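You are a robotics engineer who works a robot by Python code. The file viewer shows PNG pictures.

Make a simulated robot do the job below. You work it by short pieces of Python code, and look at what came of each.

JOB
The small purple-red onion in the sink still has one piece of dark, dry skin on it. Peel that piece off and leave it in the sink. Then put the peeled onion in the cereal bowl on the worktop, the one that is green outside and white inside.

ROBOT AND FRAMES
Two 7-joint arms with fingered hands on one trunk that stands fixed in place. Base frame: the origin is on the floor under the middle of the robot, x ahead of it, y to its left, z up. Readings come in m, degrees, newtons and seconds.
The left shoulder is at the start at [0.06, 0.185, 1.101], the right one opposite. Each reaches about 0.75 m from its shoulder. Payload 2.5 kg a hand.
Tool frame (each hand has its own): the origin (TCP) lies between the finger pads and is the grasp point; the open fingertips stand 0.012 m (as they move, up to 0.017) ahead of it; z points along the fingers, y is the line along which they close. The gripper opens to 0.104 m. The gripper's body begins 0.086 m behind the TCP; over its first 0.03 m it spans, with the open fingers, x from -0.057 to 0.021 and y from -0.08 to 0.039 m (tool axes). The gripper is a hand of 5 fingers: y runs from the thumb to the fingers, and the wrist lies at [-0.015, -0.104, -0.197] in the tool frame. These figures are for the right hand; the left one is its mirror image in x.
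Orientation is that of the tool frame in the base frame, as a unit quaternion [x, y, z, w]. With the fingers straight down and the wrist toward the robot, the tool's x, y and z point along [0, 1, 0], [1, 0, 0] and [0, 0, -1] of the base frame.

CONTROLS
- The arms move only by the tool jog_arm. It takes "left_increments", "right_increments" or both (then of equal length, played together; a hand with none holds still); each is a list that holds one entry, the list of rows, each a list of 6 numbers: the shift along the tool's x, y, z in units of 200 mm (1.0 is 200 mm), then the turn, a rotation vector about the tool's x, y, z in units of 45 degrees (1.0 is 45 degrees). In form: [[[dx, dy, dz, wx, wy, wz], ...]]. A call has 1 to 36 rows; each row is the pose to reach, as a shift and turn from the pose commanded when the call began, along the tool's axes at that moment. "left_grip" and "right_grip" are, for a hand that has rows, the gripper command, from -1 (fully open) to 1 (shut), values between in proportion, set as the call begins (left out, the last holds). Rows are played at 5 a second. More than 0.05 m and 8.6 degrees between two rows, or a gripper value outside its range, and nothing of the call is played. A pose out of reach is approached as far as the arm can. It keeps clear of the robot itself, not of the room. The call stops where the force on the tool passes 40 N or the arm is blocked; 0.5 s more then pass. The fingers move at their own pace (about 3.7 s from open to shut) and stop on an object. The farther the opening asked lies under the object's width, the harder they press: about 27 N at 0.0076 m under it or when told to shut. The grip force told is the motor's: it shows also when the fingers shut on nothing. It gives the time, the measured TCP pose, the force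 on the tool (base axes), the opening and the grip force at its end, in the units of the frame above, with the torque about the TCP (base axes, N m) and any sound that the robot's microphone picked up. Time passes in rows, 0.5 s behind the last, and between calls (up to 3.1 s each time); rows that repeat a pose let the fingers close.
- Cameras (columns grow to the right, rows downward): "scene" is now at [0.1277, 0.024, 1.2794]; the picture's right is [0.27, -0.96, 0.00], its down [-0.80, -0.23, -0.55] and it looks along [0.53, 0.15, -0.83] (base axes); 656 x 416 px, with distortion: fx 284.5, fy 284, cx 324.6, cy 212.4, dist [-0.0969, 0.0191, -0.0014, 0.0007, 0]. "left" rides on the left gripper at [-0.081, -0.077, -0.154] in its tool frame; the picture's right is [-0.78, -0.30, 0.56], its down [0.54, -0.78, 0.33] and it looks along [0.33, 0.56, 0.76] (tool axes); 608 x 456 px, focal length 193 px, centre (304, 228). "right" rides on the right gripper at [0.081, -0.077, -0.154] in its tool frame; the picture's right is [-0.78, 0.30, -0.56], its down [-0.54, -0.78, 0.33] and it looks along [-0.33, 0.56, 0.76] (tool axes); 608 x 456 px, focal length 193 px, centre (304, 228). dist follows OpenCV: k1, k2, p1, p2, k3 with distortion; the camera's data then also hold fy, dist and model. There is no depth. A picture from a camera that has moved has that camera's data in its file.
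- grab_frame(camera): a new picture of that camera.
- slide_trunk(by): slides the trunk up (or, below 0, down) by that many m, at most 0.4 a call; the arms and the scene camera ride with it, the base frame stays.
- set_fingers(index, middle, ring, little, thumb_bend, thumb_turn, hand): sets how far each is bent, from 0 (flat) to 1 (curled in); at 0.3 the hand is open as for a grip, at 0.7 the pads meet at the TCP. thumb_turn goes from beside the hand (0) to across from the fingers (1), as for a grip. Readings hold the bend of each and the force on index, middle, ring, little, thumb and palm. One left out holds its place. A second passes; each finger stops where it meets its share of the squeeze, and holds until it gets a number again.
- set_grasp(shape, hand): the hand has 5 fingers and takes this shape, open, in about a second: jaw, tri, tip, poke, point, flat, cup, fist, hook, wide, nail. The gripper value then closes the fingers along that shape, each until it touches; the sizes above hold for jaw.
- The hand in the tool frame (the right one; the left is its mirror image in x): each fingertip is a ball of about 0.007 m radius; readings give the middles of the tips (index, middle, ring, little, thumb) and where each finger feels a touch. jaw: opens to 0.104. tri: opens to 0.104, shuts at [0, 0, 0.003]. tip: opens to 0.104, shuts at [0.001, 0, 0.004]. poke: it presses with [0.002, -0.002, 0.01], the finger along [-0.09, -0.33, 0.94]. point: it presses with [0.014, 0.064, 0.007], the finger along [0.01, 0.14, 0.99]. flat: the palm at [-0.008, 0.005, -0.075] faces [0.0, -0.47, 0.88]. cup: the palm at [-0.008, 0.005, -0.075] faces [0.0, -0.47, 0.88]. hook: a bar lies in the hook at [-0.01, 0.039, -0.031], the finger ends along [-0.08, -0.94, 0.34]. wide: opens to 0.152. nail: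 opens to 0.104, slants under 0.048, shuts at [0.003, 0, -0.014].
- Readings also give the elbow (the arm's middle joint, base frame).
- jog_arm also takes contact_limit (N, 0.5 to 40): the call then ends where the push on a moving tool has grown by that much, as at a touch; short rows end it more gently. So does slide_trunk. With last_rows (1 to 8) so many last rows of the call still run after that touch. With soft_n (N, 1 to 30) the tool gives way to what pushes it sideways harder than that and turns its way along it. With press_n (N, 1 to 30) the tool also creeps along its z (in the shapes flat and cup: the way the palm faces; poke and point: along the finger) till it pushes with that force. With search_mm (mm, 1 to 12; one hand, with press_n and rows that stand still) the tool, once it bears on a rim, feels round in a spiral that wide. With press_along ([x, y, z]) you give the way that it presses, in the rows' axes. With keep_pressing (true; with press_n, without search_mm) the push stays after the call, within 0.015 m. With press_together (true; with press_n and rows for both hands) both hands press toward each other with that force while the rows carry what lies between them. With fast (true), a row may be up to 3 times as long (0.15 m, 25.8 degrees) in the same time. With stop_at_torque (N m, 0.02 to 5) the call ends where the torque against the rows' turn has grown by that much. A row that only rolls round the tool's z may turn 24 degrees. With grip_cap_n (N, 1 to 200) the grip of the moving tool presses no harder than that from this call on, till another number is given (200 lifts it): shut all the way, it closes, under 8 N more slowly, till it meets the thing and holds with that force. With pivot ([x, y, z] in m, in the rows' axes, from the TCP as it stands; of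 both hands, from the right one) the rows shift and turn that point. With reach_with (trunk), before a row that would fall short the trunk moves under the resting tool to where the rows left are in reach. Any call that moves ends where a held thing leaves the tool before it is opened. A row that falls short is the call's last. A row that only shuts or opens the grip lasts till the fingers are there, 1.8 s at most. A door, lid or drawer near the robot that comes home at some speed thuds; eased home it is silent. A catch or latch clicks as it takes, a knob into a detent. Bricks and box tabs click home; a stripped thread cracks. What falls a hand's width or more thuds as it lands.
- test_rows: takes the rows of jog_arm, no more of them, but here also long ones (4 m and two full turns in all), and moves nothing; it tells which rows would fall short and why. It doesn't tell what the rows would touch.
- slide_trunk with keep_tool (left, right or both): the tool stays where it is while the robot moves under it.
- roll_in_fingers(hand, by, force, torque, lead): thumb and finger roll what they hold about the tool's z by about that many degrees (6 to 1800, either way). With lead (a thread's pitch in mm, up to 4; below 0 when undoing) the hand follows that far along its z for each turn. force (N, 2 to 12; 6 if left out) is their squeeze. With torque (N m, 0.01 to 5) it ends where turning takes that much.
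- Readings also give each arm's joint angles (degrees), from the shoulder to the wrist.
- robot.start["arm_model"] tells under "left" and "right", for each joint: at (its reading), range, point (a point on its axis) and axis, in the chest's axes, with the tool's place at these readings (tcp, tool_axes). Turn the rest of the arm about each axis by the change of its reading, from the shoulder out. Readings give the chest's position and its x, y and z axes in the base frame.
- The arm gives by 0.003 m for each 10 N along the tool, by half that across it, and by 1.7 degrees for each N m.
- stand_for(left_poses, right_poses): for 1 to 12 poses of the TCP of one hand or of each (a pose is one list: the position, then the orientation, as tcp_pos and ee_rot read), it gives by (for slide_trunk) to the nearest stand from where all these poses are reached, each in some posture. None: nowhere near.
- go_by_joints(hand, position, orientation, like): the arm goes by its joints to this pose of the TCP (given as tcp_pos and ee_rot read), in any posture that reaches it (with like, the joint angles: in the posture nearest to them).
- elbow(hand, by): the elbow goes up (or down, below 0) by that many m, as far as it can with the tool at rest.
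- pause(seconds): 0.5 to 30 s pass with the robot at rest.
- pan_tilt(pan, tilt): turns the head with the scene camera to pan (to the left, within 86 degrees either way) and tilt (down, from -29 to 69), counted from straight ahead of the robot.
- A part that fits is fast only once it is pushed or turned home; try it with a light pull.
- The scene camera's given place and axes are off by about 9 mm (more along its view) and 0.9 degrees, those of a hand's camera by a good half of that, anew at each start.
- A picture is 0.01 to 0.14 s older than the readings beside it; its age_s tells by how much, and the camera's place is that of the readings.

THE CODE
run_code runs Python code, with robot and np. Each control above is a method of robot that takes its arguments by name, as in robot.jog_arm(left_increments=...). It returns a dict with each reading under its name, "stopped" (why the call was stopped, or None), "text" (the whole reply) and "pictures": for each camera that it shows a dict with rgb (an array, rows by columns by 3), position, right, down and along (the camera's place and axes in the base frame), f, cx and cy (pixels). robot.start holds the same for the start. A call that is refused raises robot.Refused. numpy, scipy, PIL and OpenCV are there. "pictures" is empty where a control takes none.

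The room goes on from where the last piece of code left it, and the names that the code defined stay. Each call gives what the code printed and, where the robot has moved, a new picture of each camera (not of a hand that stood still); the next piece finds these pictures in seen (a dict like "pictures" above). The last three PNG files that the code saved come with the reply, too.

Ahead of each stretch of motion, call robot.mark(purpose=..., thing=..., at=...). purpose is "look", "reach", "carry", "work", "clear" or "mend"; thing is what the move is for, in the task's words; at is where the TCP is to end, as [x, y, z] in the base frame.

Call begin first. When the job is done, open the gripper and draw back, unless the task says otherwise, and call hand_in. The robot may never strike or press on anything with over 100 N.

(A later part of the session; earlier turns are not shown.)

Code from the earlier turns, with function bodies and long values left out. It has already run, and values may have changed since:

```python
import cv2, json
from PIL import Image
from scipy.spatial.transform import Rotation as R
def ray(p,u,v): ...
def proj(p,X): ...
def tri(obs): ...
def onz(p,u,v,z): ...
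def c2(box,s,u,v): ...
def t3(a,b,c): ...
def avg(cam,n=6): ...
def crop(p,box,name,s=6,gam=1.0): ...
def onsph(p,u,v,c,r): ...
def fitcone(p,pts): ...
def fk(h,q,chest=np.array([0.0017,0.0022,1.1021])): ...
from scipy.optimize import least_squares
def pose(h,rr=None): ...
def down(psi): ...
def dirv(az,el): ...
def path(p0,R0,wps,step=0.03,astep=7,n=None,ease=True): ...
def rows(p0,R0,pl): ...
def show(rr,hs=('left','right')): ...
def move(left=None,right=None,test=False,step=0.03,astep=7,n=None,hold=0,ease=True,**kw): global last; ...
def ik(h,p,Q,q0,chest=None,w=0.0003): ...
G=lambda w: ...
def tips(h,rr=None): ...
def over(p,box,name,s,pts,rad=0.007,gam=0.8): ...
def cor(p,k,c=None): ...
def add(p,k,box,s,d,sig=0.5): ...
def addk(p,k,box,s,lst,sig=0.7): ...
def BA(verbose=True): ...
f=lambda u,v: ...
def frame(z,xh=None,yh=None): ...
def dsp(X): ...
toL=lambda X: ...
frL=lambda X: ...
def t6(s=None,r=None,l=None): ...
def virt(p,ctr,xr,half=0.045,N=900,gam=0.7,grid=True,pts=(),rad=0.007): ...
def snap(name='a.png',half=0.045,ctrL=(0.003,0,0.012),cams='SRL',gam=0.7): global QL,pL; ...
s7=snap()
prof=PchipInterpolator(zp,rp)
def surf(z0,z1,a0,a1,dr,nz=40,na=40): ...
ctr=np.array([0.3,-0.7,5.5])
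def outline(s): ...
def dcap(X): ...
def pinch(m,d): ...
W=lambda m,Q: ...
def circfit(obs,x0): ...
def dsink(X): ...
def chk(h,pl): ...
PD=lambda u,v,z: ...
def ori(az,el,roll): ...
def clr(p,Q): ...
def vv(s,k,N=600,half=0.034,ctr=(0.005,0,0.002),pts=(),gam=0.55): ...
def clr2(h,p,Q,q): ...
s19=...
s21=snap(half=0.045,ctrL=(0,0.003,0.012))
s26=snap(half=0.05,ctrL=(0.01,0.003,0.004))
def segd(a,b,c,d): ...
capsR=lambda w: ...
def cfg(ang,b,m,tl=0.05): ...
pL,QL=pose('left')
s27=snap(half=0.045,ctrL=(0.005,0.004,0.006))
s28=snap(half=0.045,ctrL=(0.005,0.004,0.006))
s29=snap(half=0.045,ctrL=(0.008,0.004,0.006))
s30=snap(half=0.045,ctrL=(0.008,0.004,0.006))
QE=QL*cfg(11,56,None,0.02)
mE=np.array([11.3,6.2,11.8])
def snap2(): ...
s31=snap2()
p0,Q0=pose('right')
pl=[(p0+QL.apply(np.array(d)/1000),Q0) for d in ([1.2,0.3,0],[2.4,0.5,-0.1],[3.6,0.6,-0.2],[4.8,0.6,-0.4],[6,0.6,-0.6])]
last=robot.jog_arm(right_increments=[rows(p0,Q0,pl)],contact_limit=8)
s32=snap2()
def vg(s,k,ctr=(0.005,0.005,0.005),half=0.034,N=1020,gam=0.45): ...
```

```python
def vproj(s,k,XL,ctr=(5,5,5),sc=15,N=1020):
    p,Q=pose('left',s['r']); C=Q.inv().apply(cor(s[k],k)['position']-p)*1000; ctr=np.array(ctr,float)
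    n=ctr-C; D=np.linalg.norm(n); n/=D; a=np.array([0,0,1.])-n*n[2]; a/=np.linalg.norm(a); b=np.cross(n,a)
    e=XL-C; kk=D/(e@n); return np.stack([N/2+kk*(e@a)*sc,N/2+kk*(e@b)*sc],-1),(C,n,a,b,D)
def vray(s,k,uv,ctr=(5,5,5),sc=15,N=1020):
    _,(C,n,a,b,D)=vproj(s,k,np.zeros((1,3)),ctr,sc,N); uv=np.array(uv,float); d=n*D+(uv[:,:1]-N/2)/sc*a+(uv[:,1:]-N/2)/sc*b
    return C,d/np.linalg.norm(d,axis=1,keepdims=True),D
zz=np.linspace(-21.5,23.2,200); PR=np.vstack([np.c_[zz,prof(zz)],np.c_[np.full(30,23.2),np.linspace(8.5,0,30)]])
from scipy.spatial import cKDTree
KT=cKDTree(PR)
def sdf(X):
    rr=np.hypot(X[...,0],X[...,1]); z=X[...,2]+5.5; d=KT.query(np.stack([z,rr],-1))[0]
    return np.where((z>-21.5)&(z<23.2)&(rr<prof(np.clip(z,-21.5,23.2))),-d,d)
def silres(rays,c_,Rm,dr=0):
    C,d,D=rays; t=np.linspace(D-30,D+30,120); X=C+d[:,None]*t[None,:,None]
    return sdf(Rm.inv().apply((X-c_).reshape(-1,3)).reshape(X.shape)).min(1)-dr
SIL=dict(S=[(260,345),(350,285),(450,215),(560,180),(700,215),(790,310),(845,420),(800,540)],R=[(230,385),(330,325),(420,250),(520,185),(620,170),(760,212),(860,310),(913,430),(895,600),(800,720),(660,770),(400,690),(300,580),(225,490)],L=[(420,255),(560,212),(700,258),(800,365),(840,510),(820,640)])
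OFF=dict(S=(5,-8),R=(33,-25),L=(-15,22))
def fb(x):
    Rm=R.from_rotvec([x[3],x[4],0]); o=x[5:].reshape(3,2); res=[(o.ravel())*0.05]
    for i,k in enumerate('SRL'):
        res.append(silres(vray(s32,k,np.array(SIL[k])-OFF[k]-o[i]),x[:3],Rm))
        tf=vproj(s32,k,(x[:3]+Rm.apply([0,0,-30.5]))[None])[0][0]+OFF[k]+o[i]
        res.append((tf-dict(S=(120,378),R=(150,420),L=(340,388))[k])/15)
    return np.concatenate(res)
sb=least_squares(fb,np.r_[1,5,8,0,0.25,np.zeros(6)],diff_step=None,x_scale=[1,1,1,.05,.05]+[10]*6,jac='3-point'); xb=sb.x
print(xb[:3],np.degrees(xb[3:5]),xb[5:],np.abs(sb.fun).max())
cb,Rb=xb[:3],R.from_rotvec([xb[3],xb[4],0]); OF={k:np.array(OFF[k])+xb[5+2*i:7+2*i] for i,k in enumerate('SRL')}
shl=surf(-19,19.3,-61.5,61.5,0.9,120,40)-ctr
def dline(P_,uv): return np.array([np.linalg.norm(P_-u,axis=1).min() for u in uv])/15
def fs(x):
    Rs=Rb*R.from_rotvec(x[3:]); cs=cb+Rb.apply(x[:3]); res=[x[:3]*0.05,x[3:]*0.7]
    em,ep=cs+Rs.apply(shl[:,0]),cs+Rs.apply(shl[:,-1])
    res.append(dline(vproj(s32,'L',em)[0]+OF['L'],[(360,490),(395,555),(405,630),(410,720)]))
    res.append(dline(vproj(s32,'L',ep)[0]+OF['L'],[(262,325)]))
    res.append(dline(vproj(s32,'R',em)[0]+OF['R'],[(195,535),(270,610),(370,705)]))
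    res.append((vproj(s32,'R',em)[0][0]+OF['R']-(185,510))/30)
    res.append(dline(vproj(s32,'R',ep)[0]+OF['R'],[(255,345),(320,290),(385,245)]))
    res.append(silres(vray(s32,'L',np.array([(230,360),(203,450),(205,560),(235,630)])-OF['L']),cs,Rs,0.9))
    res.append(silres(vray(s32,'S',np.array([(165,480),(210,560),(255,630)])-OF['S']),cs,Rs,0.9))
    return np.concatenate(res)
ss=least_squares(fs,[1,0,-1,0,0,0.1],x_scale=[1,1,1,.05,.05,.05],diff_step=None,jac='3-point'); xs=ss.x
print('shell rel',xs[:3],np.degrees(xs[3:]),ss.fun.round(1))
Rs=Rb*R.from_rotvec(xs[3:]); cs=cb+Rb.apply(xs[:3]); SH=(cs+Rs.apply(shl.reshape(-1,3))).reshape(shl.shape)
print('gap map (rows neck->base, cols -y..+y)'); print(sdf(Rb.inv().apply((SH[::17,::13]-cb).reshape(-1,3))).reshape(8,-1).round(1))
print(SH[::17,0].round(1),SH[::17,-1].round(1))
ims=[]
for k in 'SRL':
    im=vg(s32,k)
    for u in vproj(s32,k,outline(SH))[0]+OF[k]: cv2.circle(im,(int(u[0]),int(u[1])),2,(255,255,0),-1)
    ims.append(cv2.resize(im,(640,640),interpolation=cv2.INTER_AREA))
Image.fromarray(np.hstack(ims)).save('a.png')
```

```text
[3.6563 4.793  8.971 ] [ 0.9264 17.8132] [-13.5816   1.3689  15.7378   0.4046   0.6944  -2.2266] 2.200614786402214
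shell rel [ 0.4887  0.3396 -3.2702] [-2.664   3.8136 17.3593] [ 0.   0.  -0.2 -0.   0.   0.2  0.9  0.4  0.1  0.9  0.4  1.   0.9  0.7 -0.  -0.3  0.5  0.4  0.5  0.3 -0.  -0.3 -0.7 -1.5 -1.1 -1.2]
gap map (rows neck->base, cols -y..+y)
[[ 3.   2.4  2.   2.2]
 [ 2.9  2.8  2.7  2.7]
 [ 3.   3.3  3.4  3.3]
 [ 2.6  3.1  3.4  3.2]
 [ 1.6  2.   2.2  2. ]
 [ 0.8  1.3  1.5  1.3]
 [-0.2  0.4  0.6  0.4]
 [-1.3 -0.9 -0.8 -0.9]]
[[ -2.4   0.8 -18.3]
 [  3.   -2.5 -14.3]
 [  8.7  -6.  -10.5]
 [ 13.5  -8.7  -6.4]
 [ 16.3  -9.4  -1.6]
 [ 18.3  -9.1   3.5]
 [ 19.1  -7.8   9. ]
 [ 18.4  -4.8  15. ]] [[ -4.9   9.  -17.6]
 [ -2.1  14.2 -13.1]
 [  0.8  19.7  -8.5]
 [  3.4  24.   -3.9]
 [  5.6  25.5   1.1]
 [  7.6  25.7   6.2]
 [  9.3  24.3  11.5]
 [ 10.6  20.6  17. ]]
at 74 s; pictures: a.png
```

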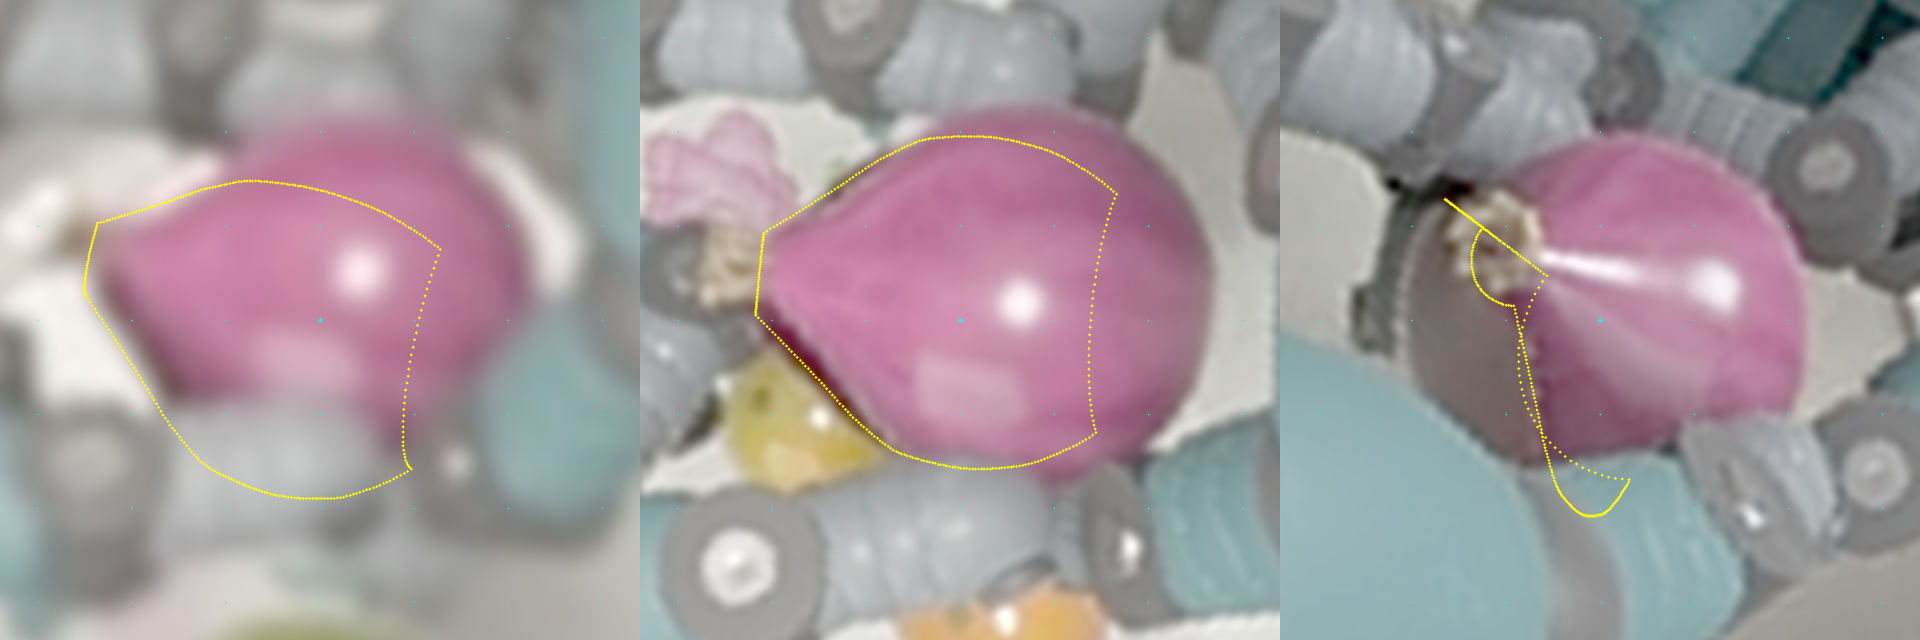

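```python
def bpts(s,k):
    im=vv(s,k,N=1020,half=0.034,ctr=(0.005,0.005,0.005),gam=1.0).astype(float); im=cv2.medianBlur(im.astype(np.uint8),9).astype(float)
    r_,g_,b_=im[...,0],im[...,1],im[...,2]
    m=((r_-g_)/(r_+g_+10)>0.13)&((b_-g_)/(b_+g_+10)>0.05)
    m=cv2.morphologyEx(m.astype(np.uint8),cv2.MORPH_OPEN,np.ones((31,31),np.uint8))
    cs_,_=cv2.findContours(m,cv2.RETR_EXTERNAL,cv2.CHAIN_APPROX_NONE); c_=max(cs_,key=cv2.contourArea)[:,0]
    return c_[::len(c_)//40].astype(float)
def fitb(s,x0):
    Pp={k:bpts(s,k) for k in 'SRL'}
    def f(x):
        Rm=R.from_rotvec([x[3],x[4],0]); o=x[5:].reshape(3,2)
        return np.concatenate([o.ravel()*0.05]+[silres(vray(s,k,Pp[k]-OFF[k]-o[i]),x[:3],Rm,-0.4) for i,k in enumerate('SRL')])
    z=least_squares(f,np.r_[x0,np.zeros(6)],x_scale=[1,1,1,.05,.05]+[10]*6,loss='cauchy',f_scale=0.7,max_nfev=25).x
    return z[:3],R.from_rotvec([z[3],z[4],0]),{k:np.array(OFF[k])+z[5+2*i:7+2*i] for i,k in enumerate('SRL')}
def unwrap(s,k,fit,a0,a1):
    X=surf(-18,20,a0,a1,0,152,(a1-a0)*4)-ctr; uv=vproj(s,k,fit[0]+fit[1].apply(X.reshape(-1,3)))[0]+fit[2][k]; uv=uv.reshape(152,-1,2).astype(np.float32)
    p,Q=pose('left',s['r']); im=virt(cor(s[k],k),p+Q.apply([.005]*3),Q.apply([0,0,1]),0.034,1020,0.6,grid=False)
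    o=cv2.remap(im,uv[...,0],uv[...,1],cv2.INTER_LINEAR); o=np.clip((o.astype(float)-o.mean())*2.2+128,0,255).astype(np.uint8)
    for a in range(a0,a1,20): o[:6,(a-a0)*4]=(0,255,255)
    return o
FB={}; rowsI=[]
for nm,s,x0 in (('21',s21,[0.5,3,5.5,0,0.05]),('26',s26,[0,4,4.5,0,0.12]),('28',s28,[0,5,4.5,0,0.12]),('29',s29,[0,5,4.5,0,0.15]),('30',s30,[2,5,8,0,0.2]),('32',s32,[3,5,9,0,0.3])):
    FB[nm]=fitb(s,x0); print(nm,FB[nm][0].round(1),np.degrees(FB[nm][1].as_rotvec()).round(1))
    rowsI.append(np.hstack([unwrap(s,'R',FB[nm],120,280),unwrap(s,'L',FB[nm],120,360)]))
Image.fromarray(np.vstack(rowsI)).save('a.png')
```

```text
21 [-1.8  3.7  6. ] [1.6 1.7 0. ]
26 [-2.4  4.9  6.1] [-0.   0.7  0. ]
28 [-1.9  4.8  6.6] [-0.7  6.6  0. ]
29 [-3.5  4.3  6.2] [-8.3 13.1  0. ]
30 [-0.2  6.7 10.8] [3.2 1.6 0. ]
32 [ 1.7  4.8 10.3] [ 0.2 14.   0. ]
at 74 s; pictures: a.png
```

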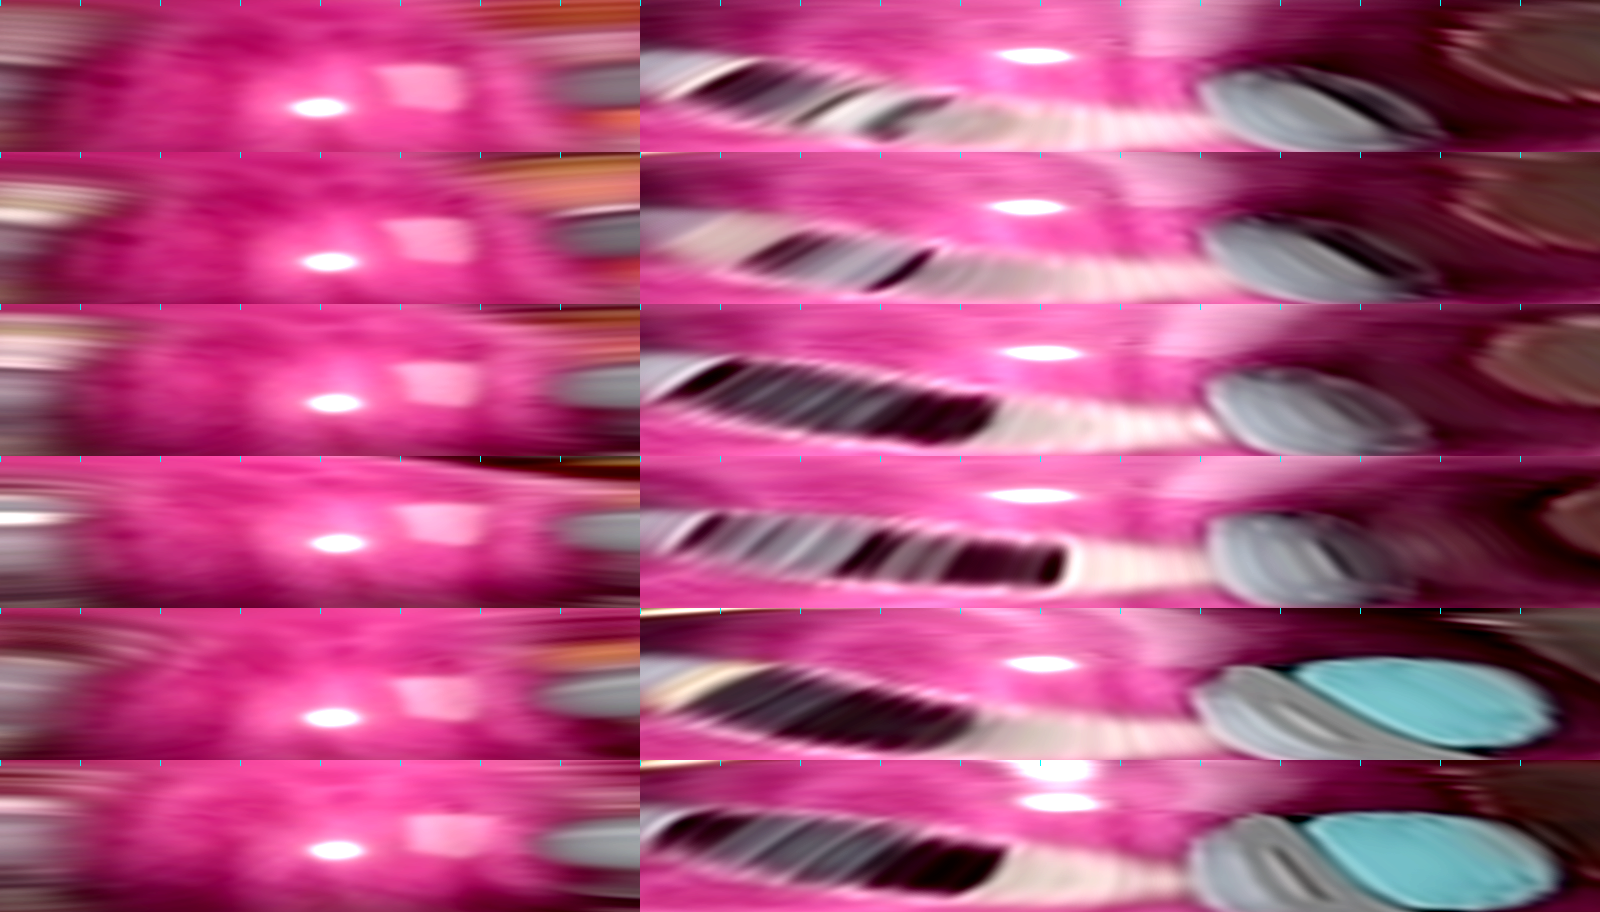

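```python
Image.fromarray(np.vstack([np.hstack([vv(s,'L',N=680,ctr=(0.005,0.005,0.005),gam=0.45) for s in ss]) for ss in ((s7,s19,s27),(s29,s30,s31))])).save('a.png')
Image.fromarray(np.hstack([vv(s,'R',N=680,ctr=(0.005,0.005,0.005),gam=0.45) for s in (s27,s30,s31)])).save('b.png')
```

```text
at 74 s; pictures: none, as the robot has not moved
```

View /workdir/runs/start0/a.png

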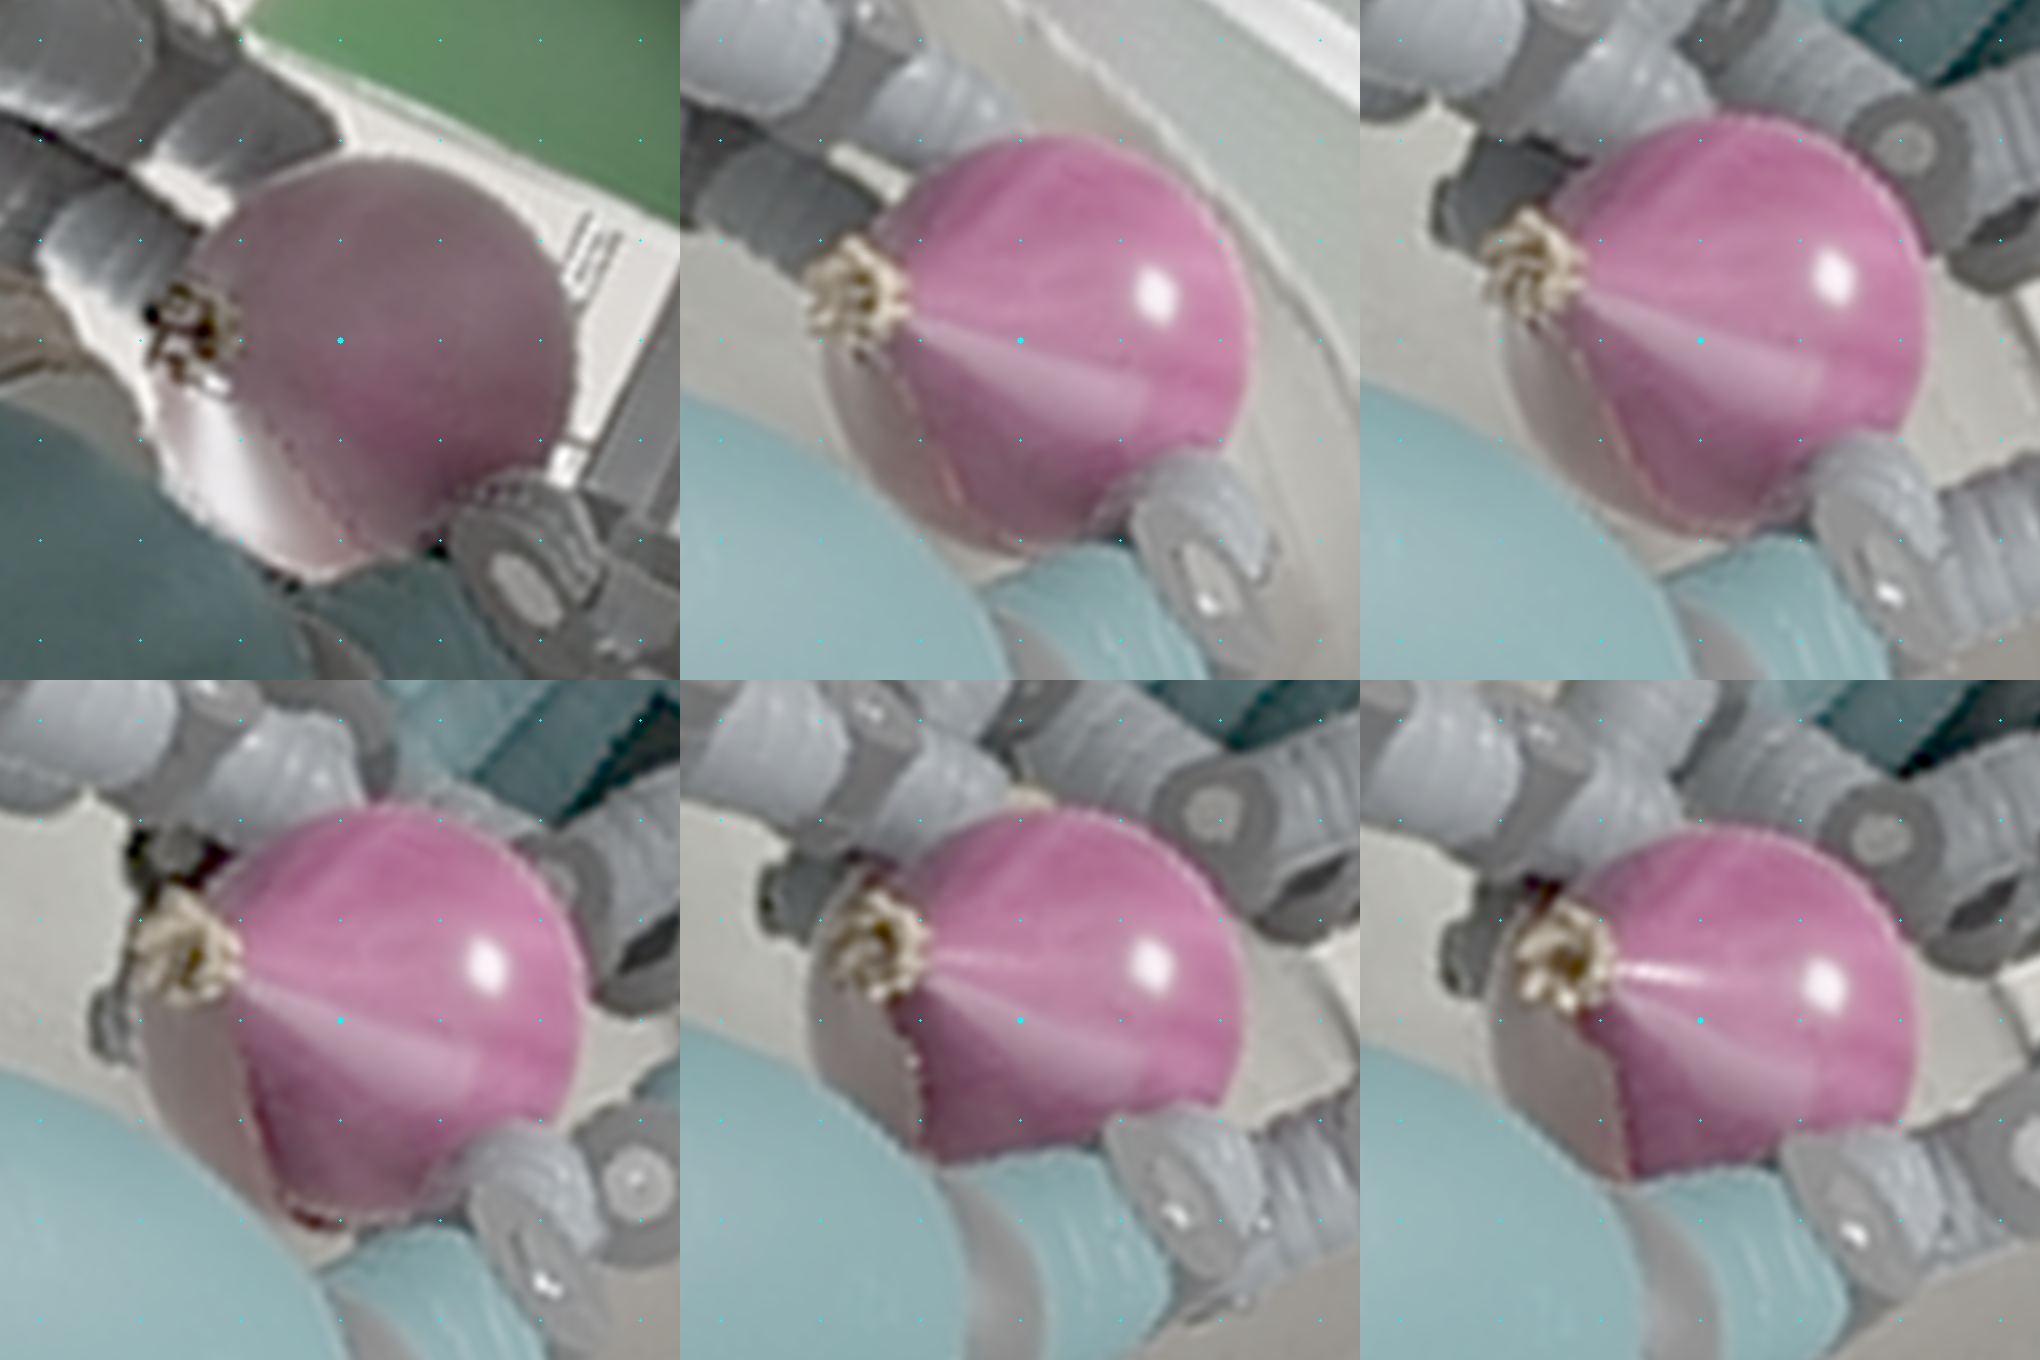

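View /workdir/runs/start0/b.png

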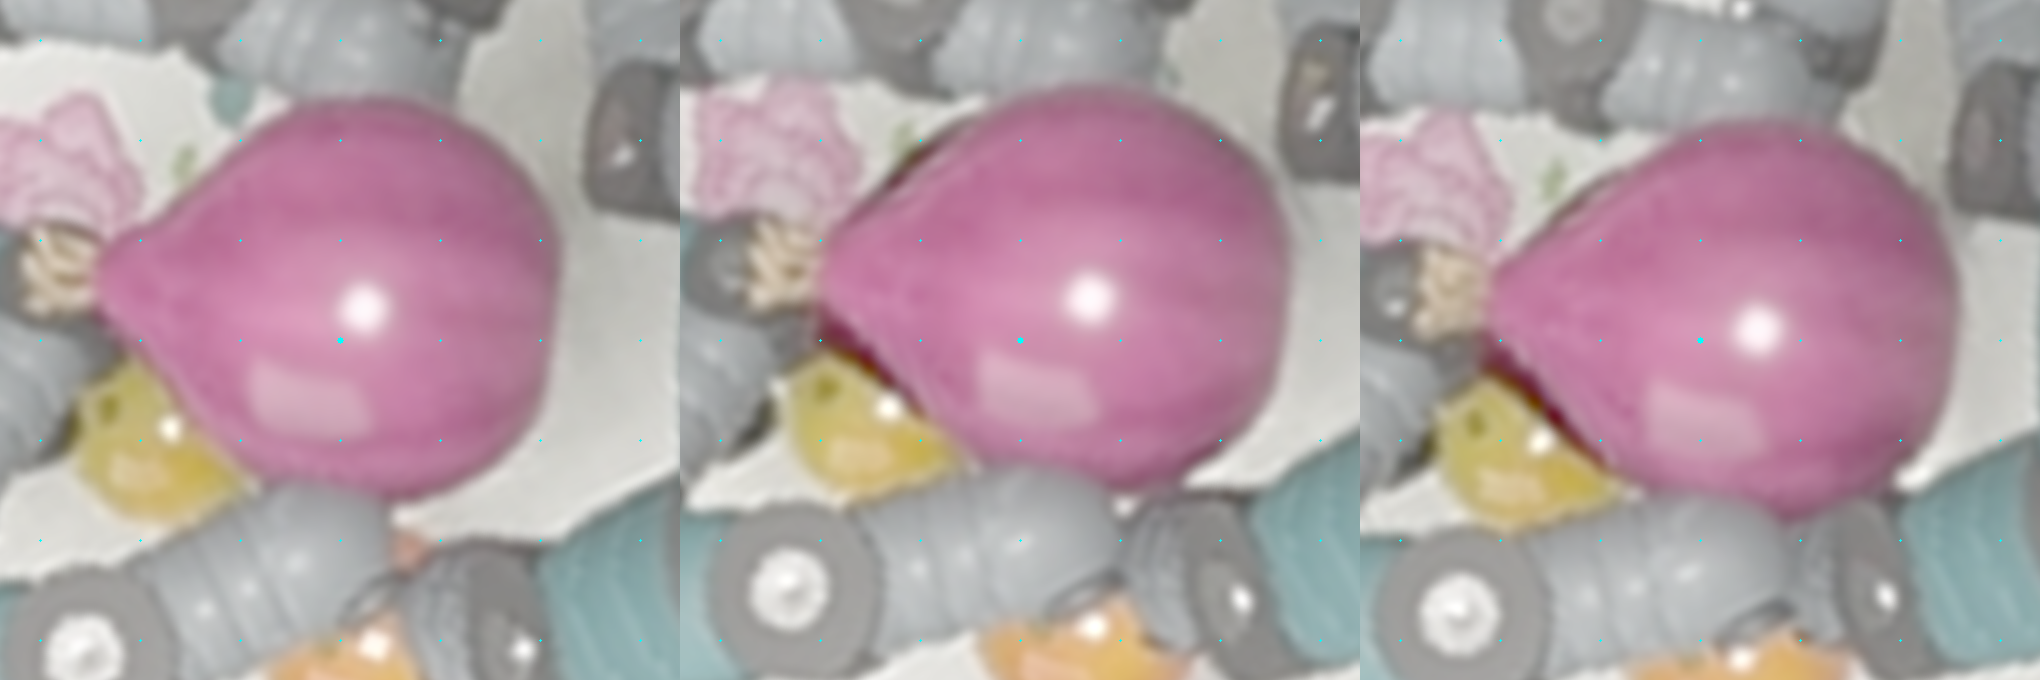

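```python
print(last['text'])
s33=snap2()
```

```text
time: 74.3
left_tcp_pos: [0.358, 0.3256, 0.9123]
left_ee_rot: [0.447, 0.681, -0.398, 0.422]
left_contact_force: [-1.7, 1.8, 1.1]
left_torque: [0.05, 0.01, 0.05]
left_grip_width: 0.0323
left_grasp_force: 8.2
left_shape: fingers
left_bend: [0.52, 0.22, 1.0, 1.0, 0.68, 1.0]
left_finger forces: [9.9, 0.1, 0.0, 0.0, 6.1, 0.0]
left_fingertips: [[-0.0056, 0.0281, 0.0078], [0.0106, 0.0722, 0.0002], [0.0249, -0.0046, -0.0661], [0.0369, -0.0048, -0.0703], [0.0014, -0.019, 0.006]]
left_touch: [[-0.0038, 0.0256, 0.009], -, -, -, [0.0011, -0.0136, 0.0064]]
left_joint angles: [132.2, 125.4, -133.8, 105.6, 128.7, -50.9, 13.2]
left_elbow: [-0.0377, 0.4154, 0.9911]
right_tcp_pos: [0.3626, 0.3206, 0.8928]
right_ee_rot: [0.486, 0.745, 0.192, -0.416]
right_contact_force: [1.7, -2.0, -0.9]
right_torque: [-0.03, 0.0, -0.02]
right_grip_width: 0.0273
right_grasp_force: 6.4
right_shape: tip
right_bend: [0.61, 1.0, 1.0, 1.0, 0.59, 1.0]
right_finger forces: [3.4, 0.0, 0.0, 0.0, 4.6, 0.1]
right_fingertips: [[0.0001, 0.0181, 0.003], [-0.0083, -0.0019, -0.0589], [-0.0265, -0.0051, -0.0656], [-0.0367, -0.0052, -0.0708], [-0.0004, -0.0208, 0.0024]]
right_touch: [[0.0022, 0.0152, 0.0001], -, -, -, [0.0002, -0.0181, -0.0021]]
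right_joint angles: [74.8, -8.4, -92.1, 75.7, -117.8, 29.5, -92.1]
right_elbow: [0.3144, -0.1251, 1.0293]
right joints allow a turn about the tool's z of: [40.0, -10.0]
trunk travel left (down, up): [-0.655, 0.195]
chest position: [0.0034, 0.0038, 1.0996]
chest axes: [[1.0, 0.0, -0.0026], [0.0, 1.0, -0.003], [0.0026, 0.003, 1.0]]
head pan, tilt: [42.0, 45.1]
right tips in L [[ 18.4  23.6   6.9]
 [ 17.5 -14.5  14.9]]
touch [array([14.8, 20.7,  7.3]), array([ 13.5, -11.4,  16.3])]
at 74 s; pictures: a.png
```

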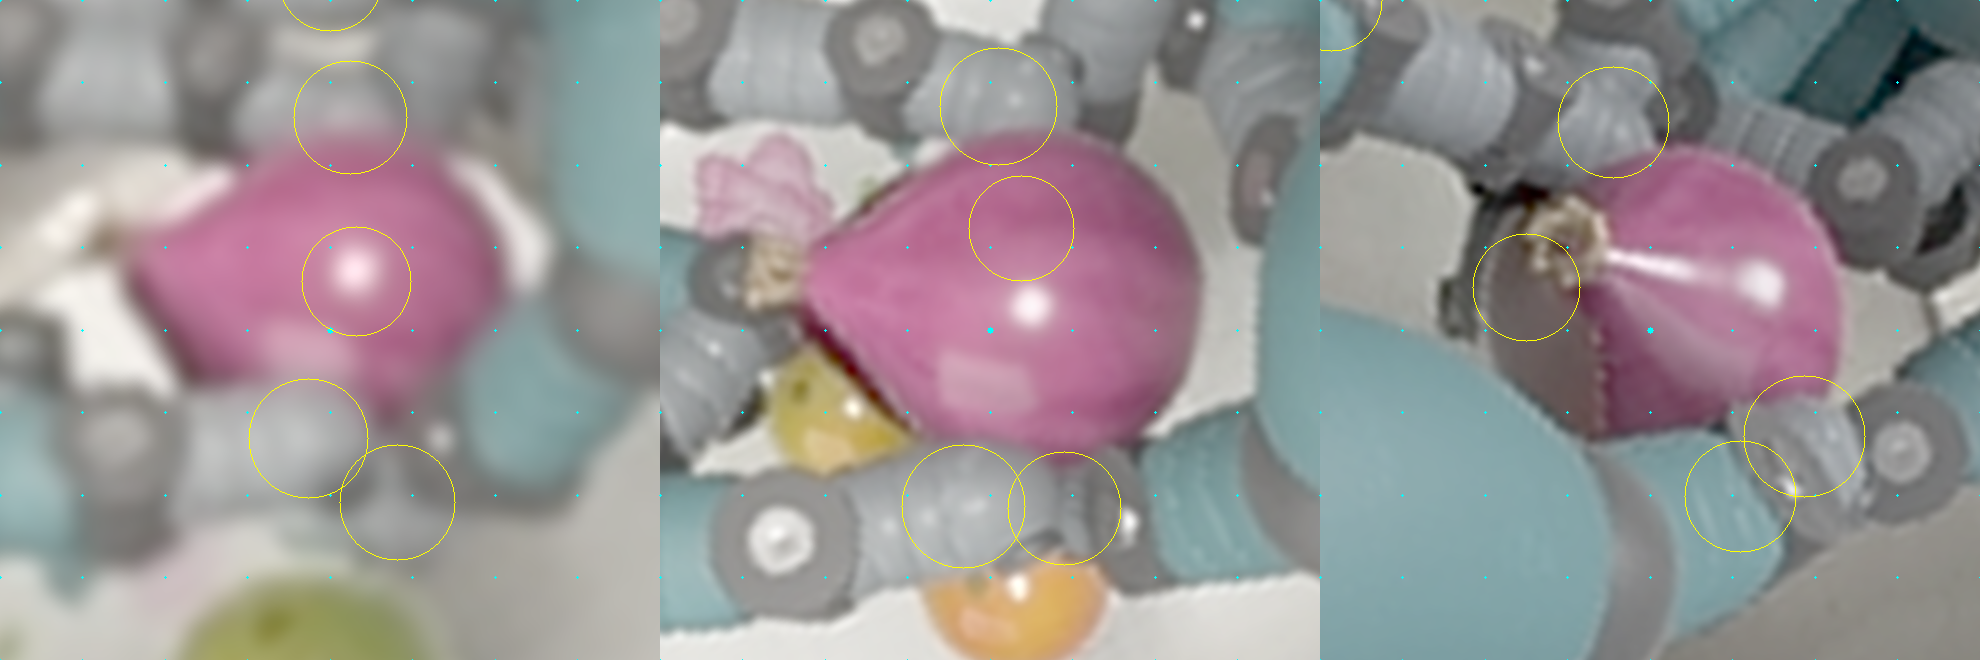

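```python
ims=[cv2.resize(s33[k]['rgb'].astype(np.uint8),None,fx=1.6,fy=1.6,interpolation=cv2.INTER_CUBIC) for k in 'RL']
Image.fromarray(np.hstack(ims)).save('a.png')
Image.fromarray(cv2.resize(s33['S']['rgb'].astype(np.uint8),None,fx=2,fy=2,interpolation=cv2.INTER_CUBIC)).save('b.png')
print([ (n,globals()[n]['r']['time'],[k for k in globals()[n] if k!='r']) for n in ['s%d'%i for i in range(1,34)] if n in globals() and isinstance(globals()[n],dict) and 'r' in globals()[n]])
```

```text
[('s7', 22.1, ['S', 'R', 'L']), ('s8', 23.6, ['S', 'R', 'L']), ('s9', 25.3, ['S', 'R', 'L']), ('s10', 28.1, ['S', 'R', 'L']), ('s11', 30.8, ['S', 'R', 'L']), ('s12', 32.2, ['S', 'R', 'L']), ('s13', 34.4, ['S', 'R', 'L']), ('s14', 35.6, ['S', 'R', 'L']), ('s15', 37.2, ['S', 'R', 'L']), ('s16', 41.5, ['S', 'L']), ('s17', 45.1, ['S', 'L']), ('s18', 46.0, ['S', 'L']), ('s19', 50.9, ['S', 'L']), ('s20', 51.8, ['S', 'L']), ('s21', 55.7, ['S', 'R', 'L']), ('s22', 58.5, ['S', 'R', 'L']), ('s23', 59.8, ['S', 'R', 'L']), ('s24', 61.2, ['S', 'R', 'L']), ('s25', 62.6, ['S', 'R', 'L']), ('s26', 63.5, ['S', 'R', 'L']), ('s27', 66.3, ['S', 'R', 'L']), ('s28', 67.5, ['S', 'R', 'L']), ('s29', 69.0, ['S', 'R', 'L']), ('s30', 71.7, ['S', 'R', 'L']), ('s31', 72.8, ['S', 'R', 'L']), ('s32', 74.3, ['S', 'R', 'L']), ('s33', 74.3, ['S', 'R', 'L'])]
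at 74 s; pictures: a.png, b.png
```

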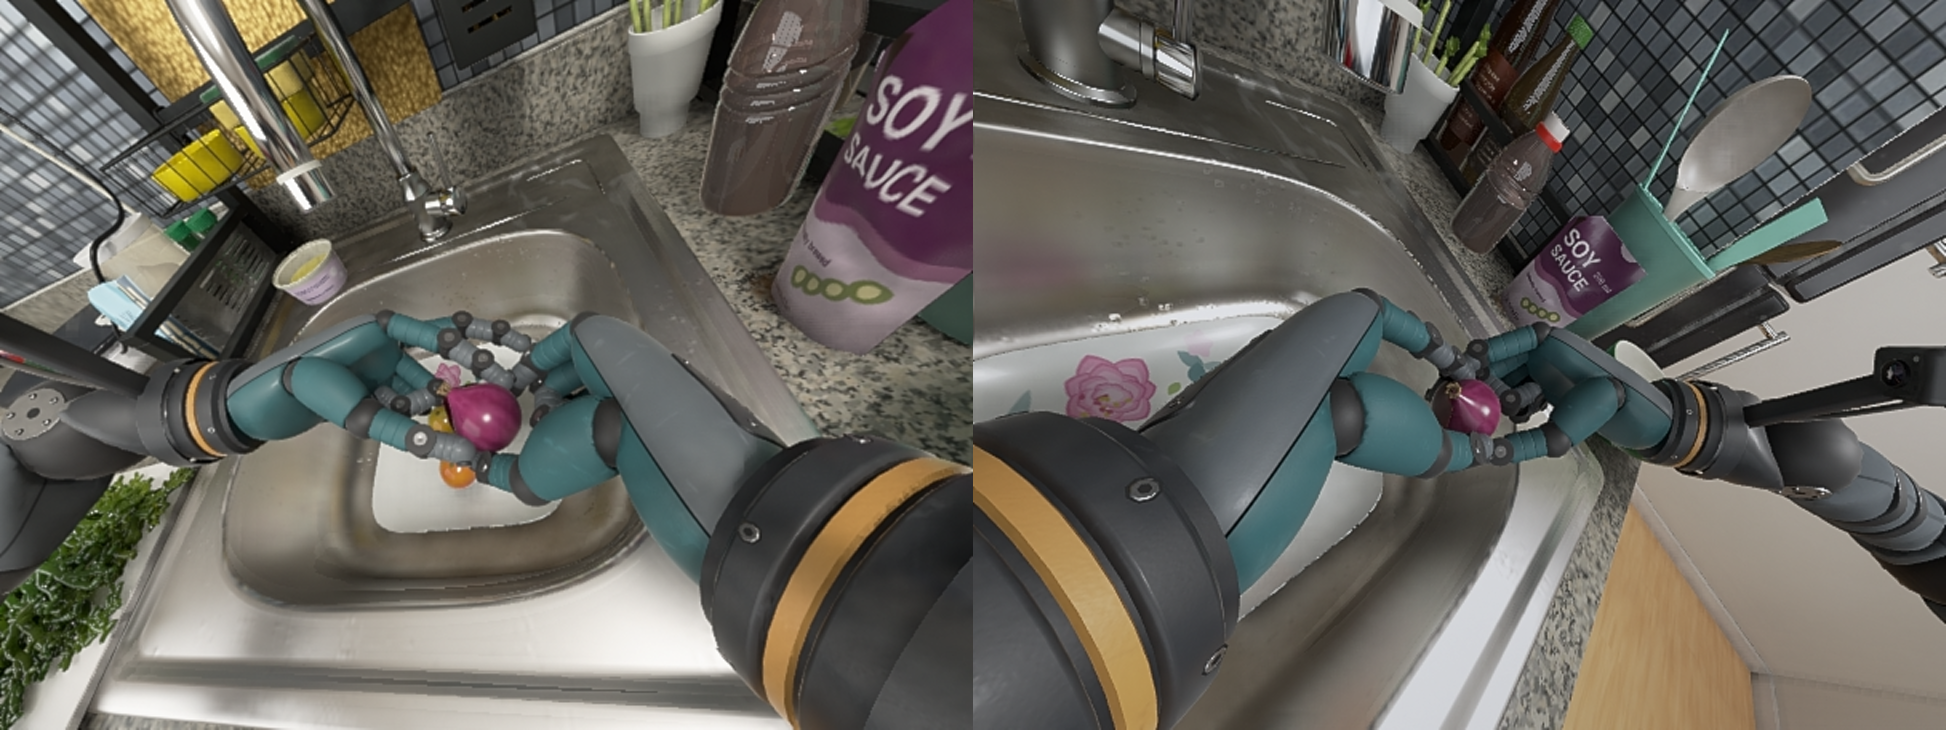

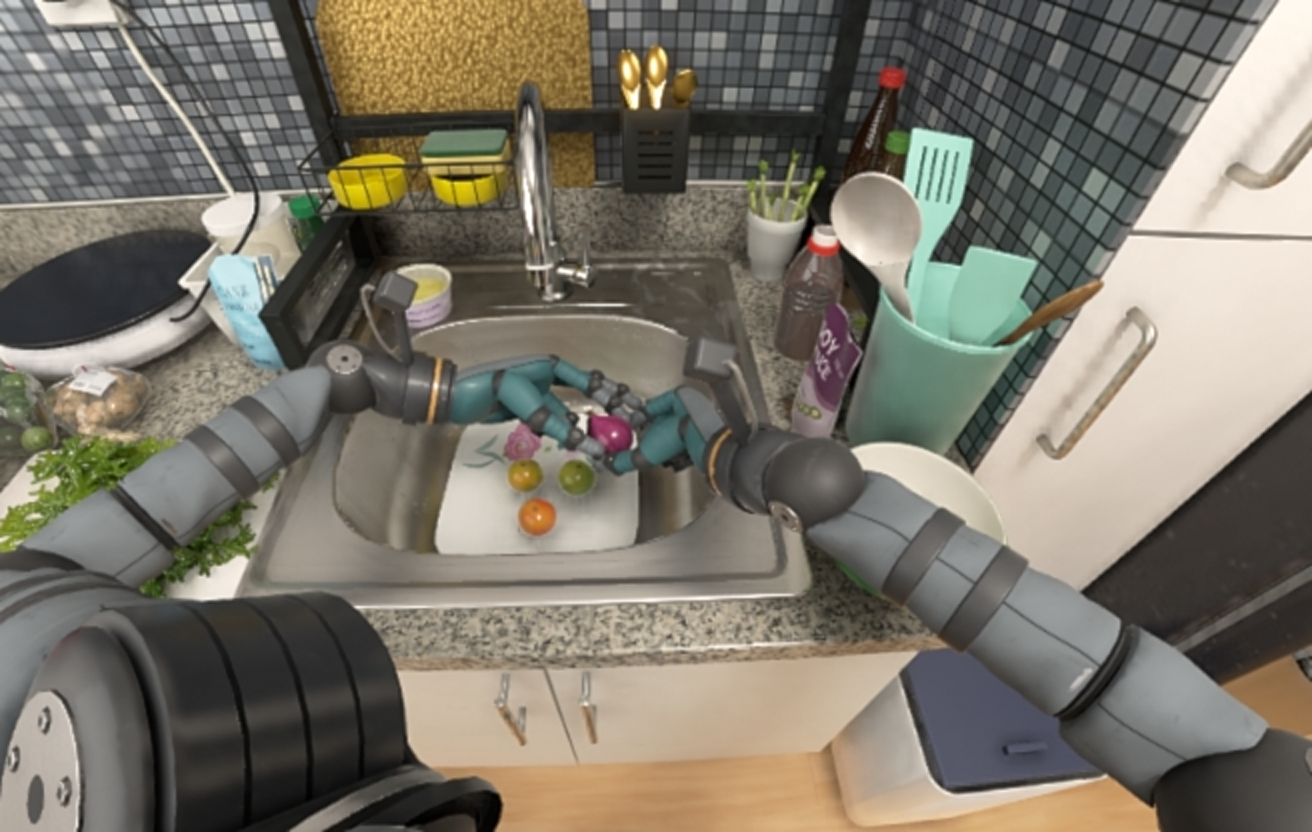

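```python
def sheet(names,cams,fn,N=400,half=0.036):
    rows_=[]
    for k in cams:
        r_=[]
        for n in names:
            s=globals()[n]
            im=vv(s,k,N,half) if k in s else np.zeros((N,N,3),np.uint8)
            im=np.ascontiguousarray(im); cv2.putText(im,n+k+' %.1f'%s['r']['time'],(5,20),0,0.6,(255,255,0),2); r_.append(im)
        rows_.append(np.hstack(r_))
    Image.fromarray(np.vstack(rows_)).save(fn)
sheet(['s7','s8','s9','s10','s11'],'SRL','a.png')
sheet(['s12','s13','s14','s15','s16'],'SRL','b.png')
ims=[]
for nn in (['s17','s18','s19','s20','s21'],['s22','s23','s24','s25','s26'],['s27','s28','s29','s30','s31']):
    r_=[]
    for n in nn:
        s=globals()[n]; im=np.ascontiguousarray(vv(s,'L',400,0.036)); cv2.putText(im,n+' %.1f'%s['r']['time'],(5,20),0,0.6,(255,255,0),2); r_.append(im)
    ims.append(np.hstack(r_))
Image.fromarray(np.vstack(ims)).save('c.png')
```

```text
at 74 s; pictures: a.png, b.png, c.png
```

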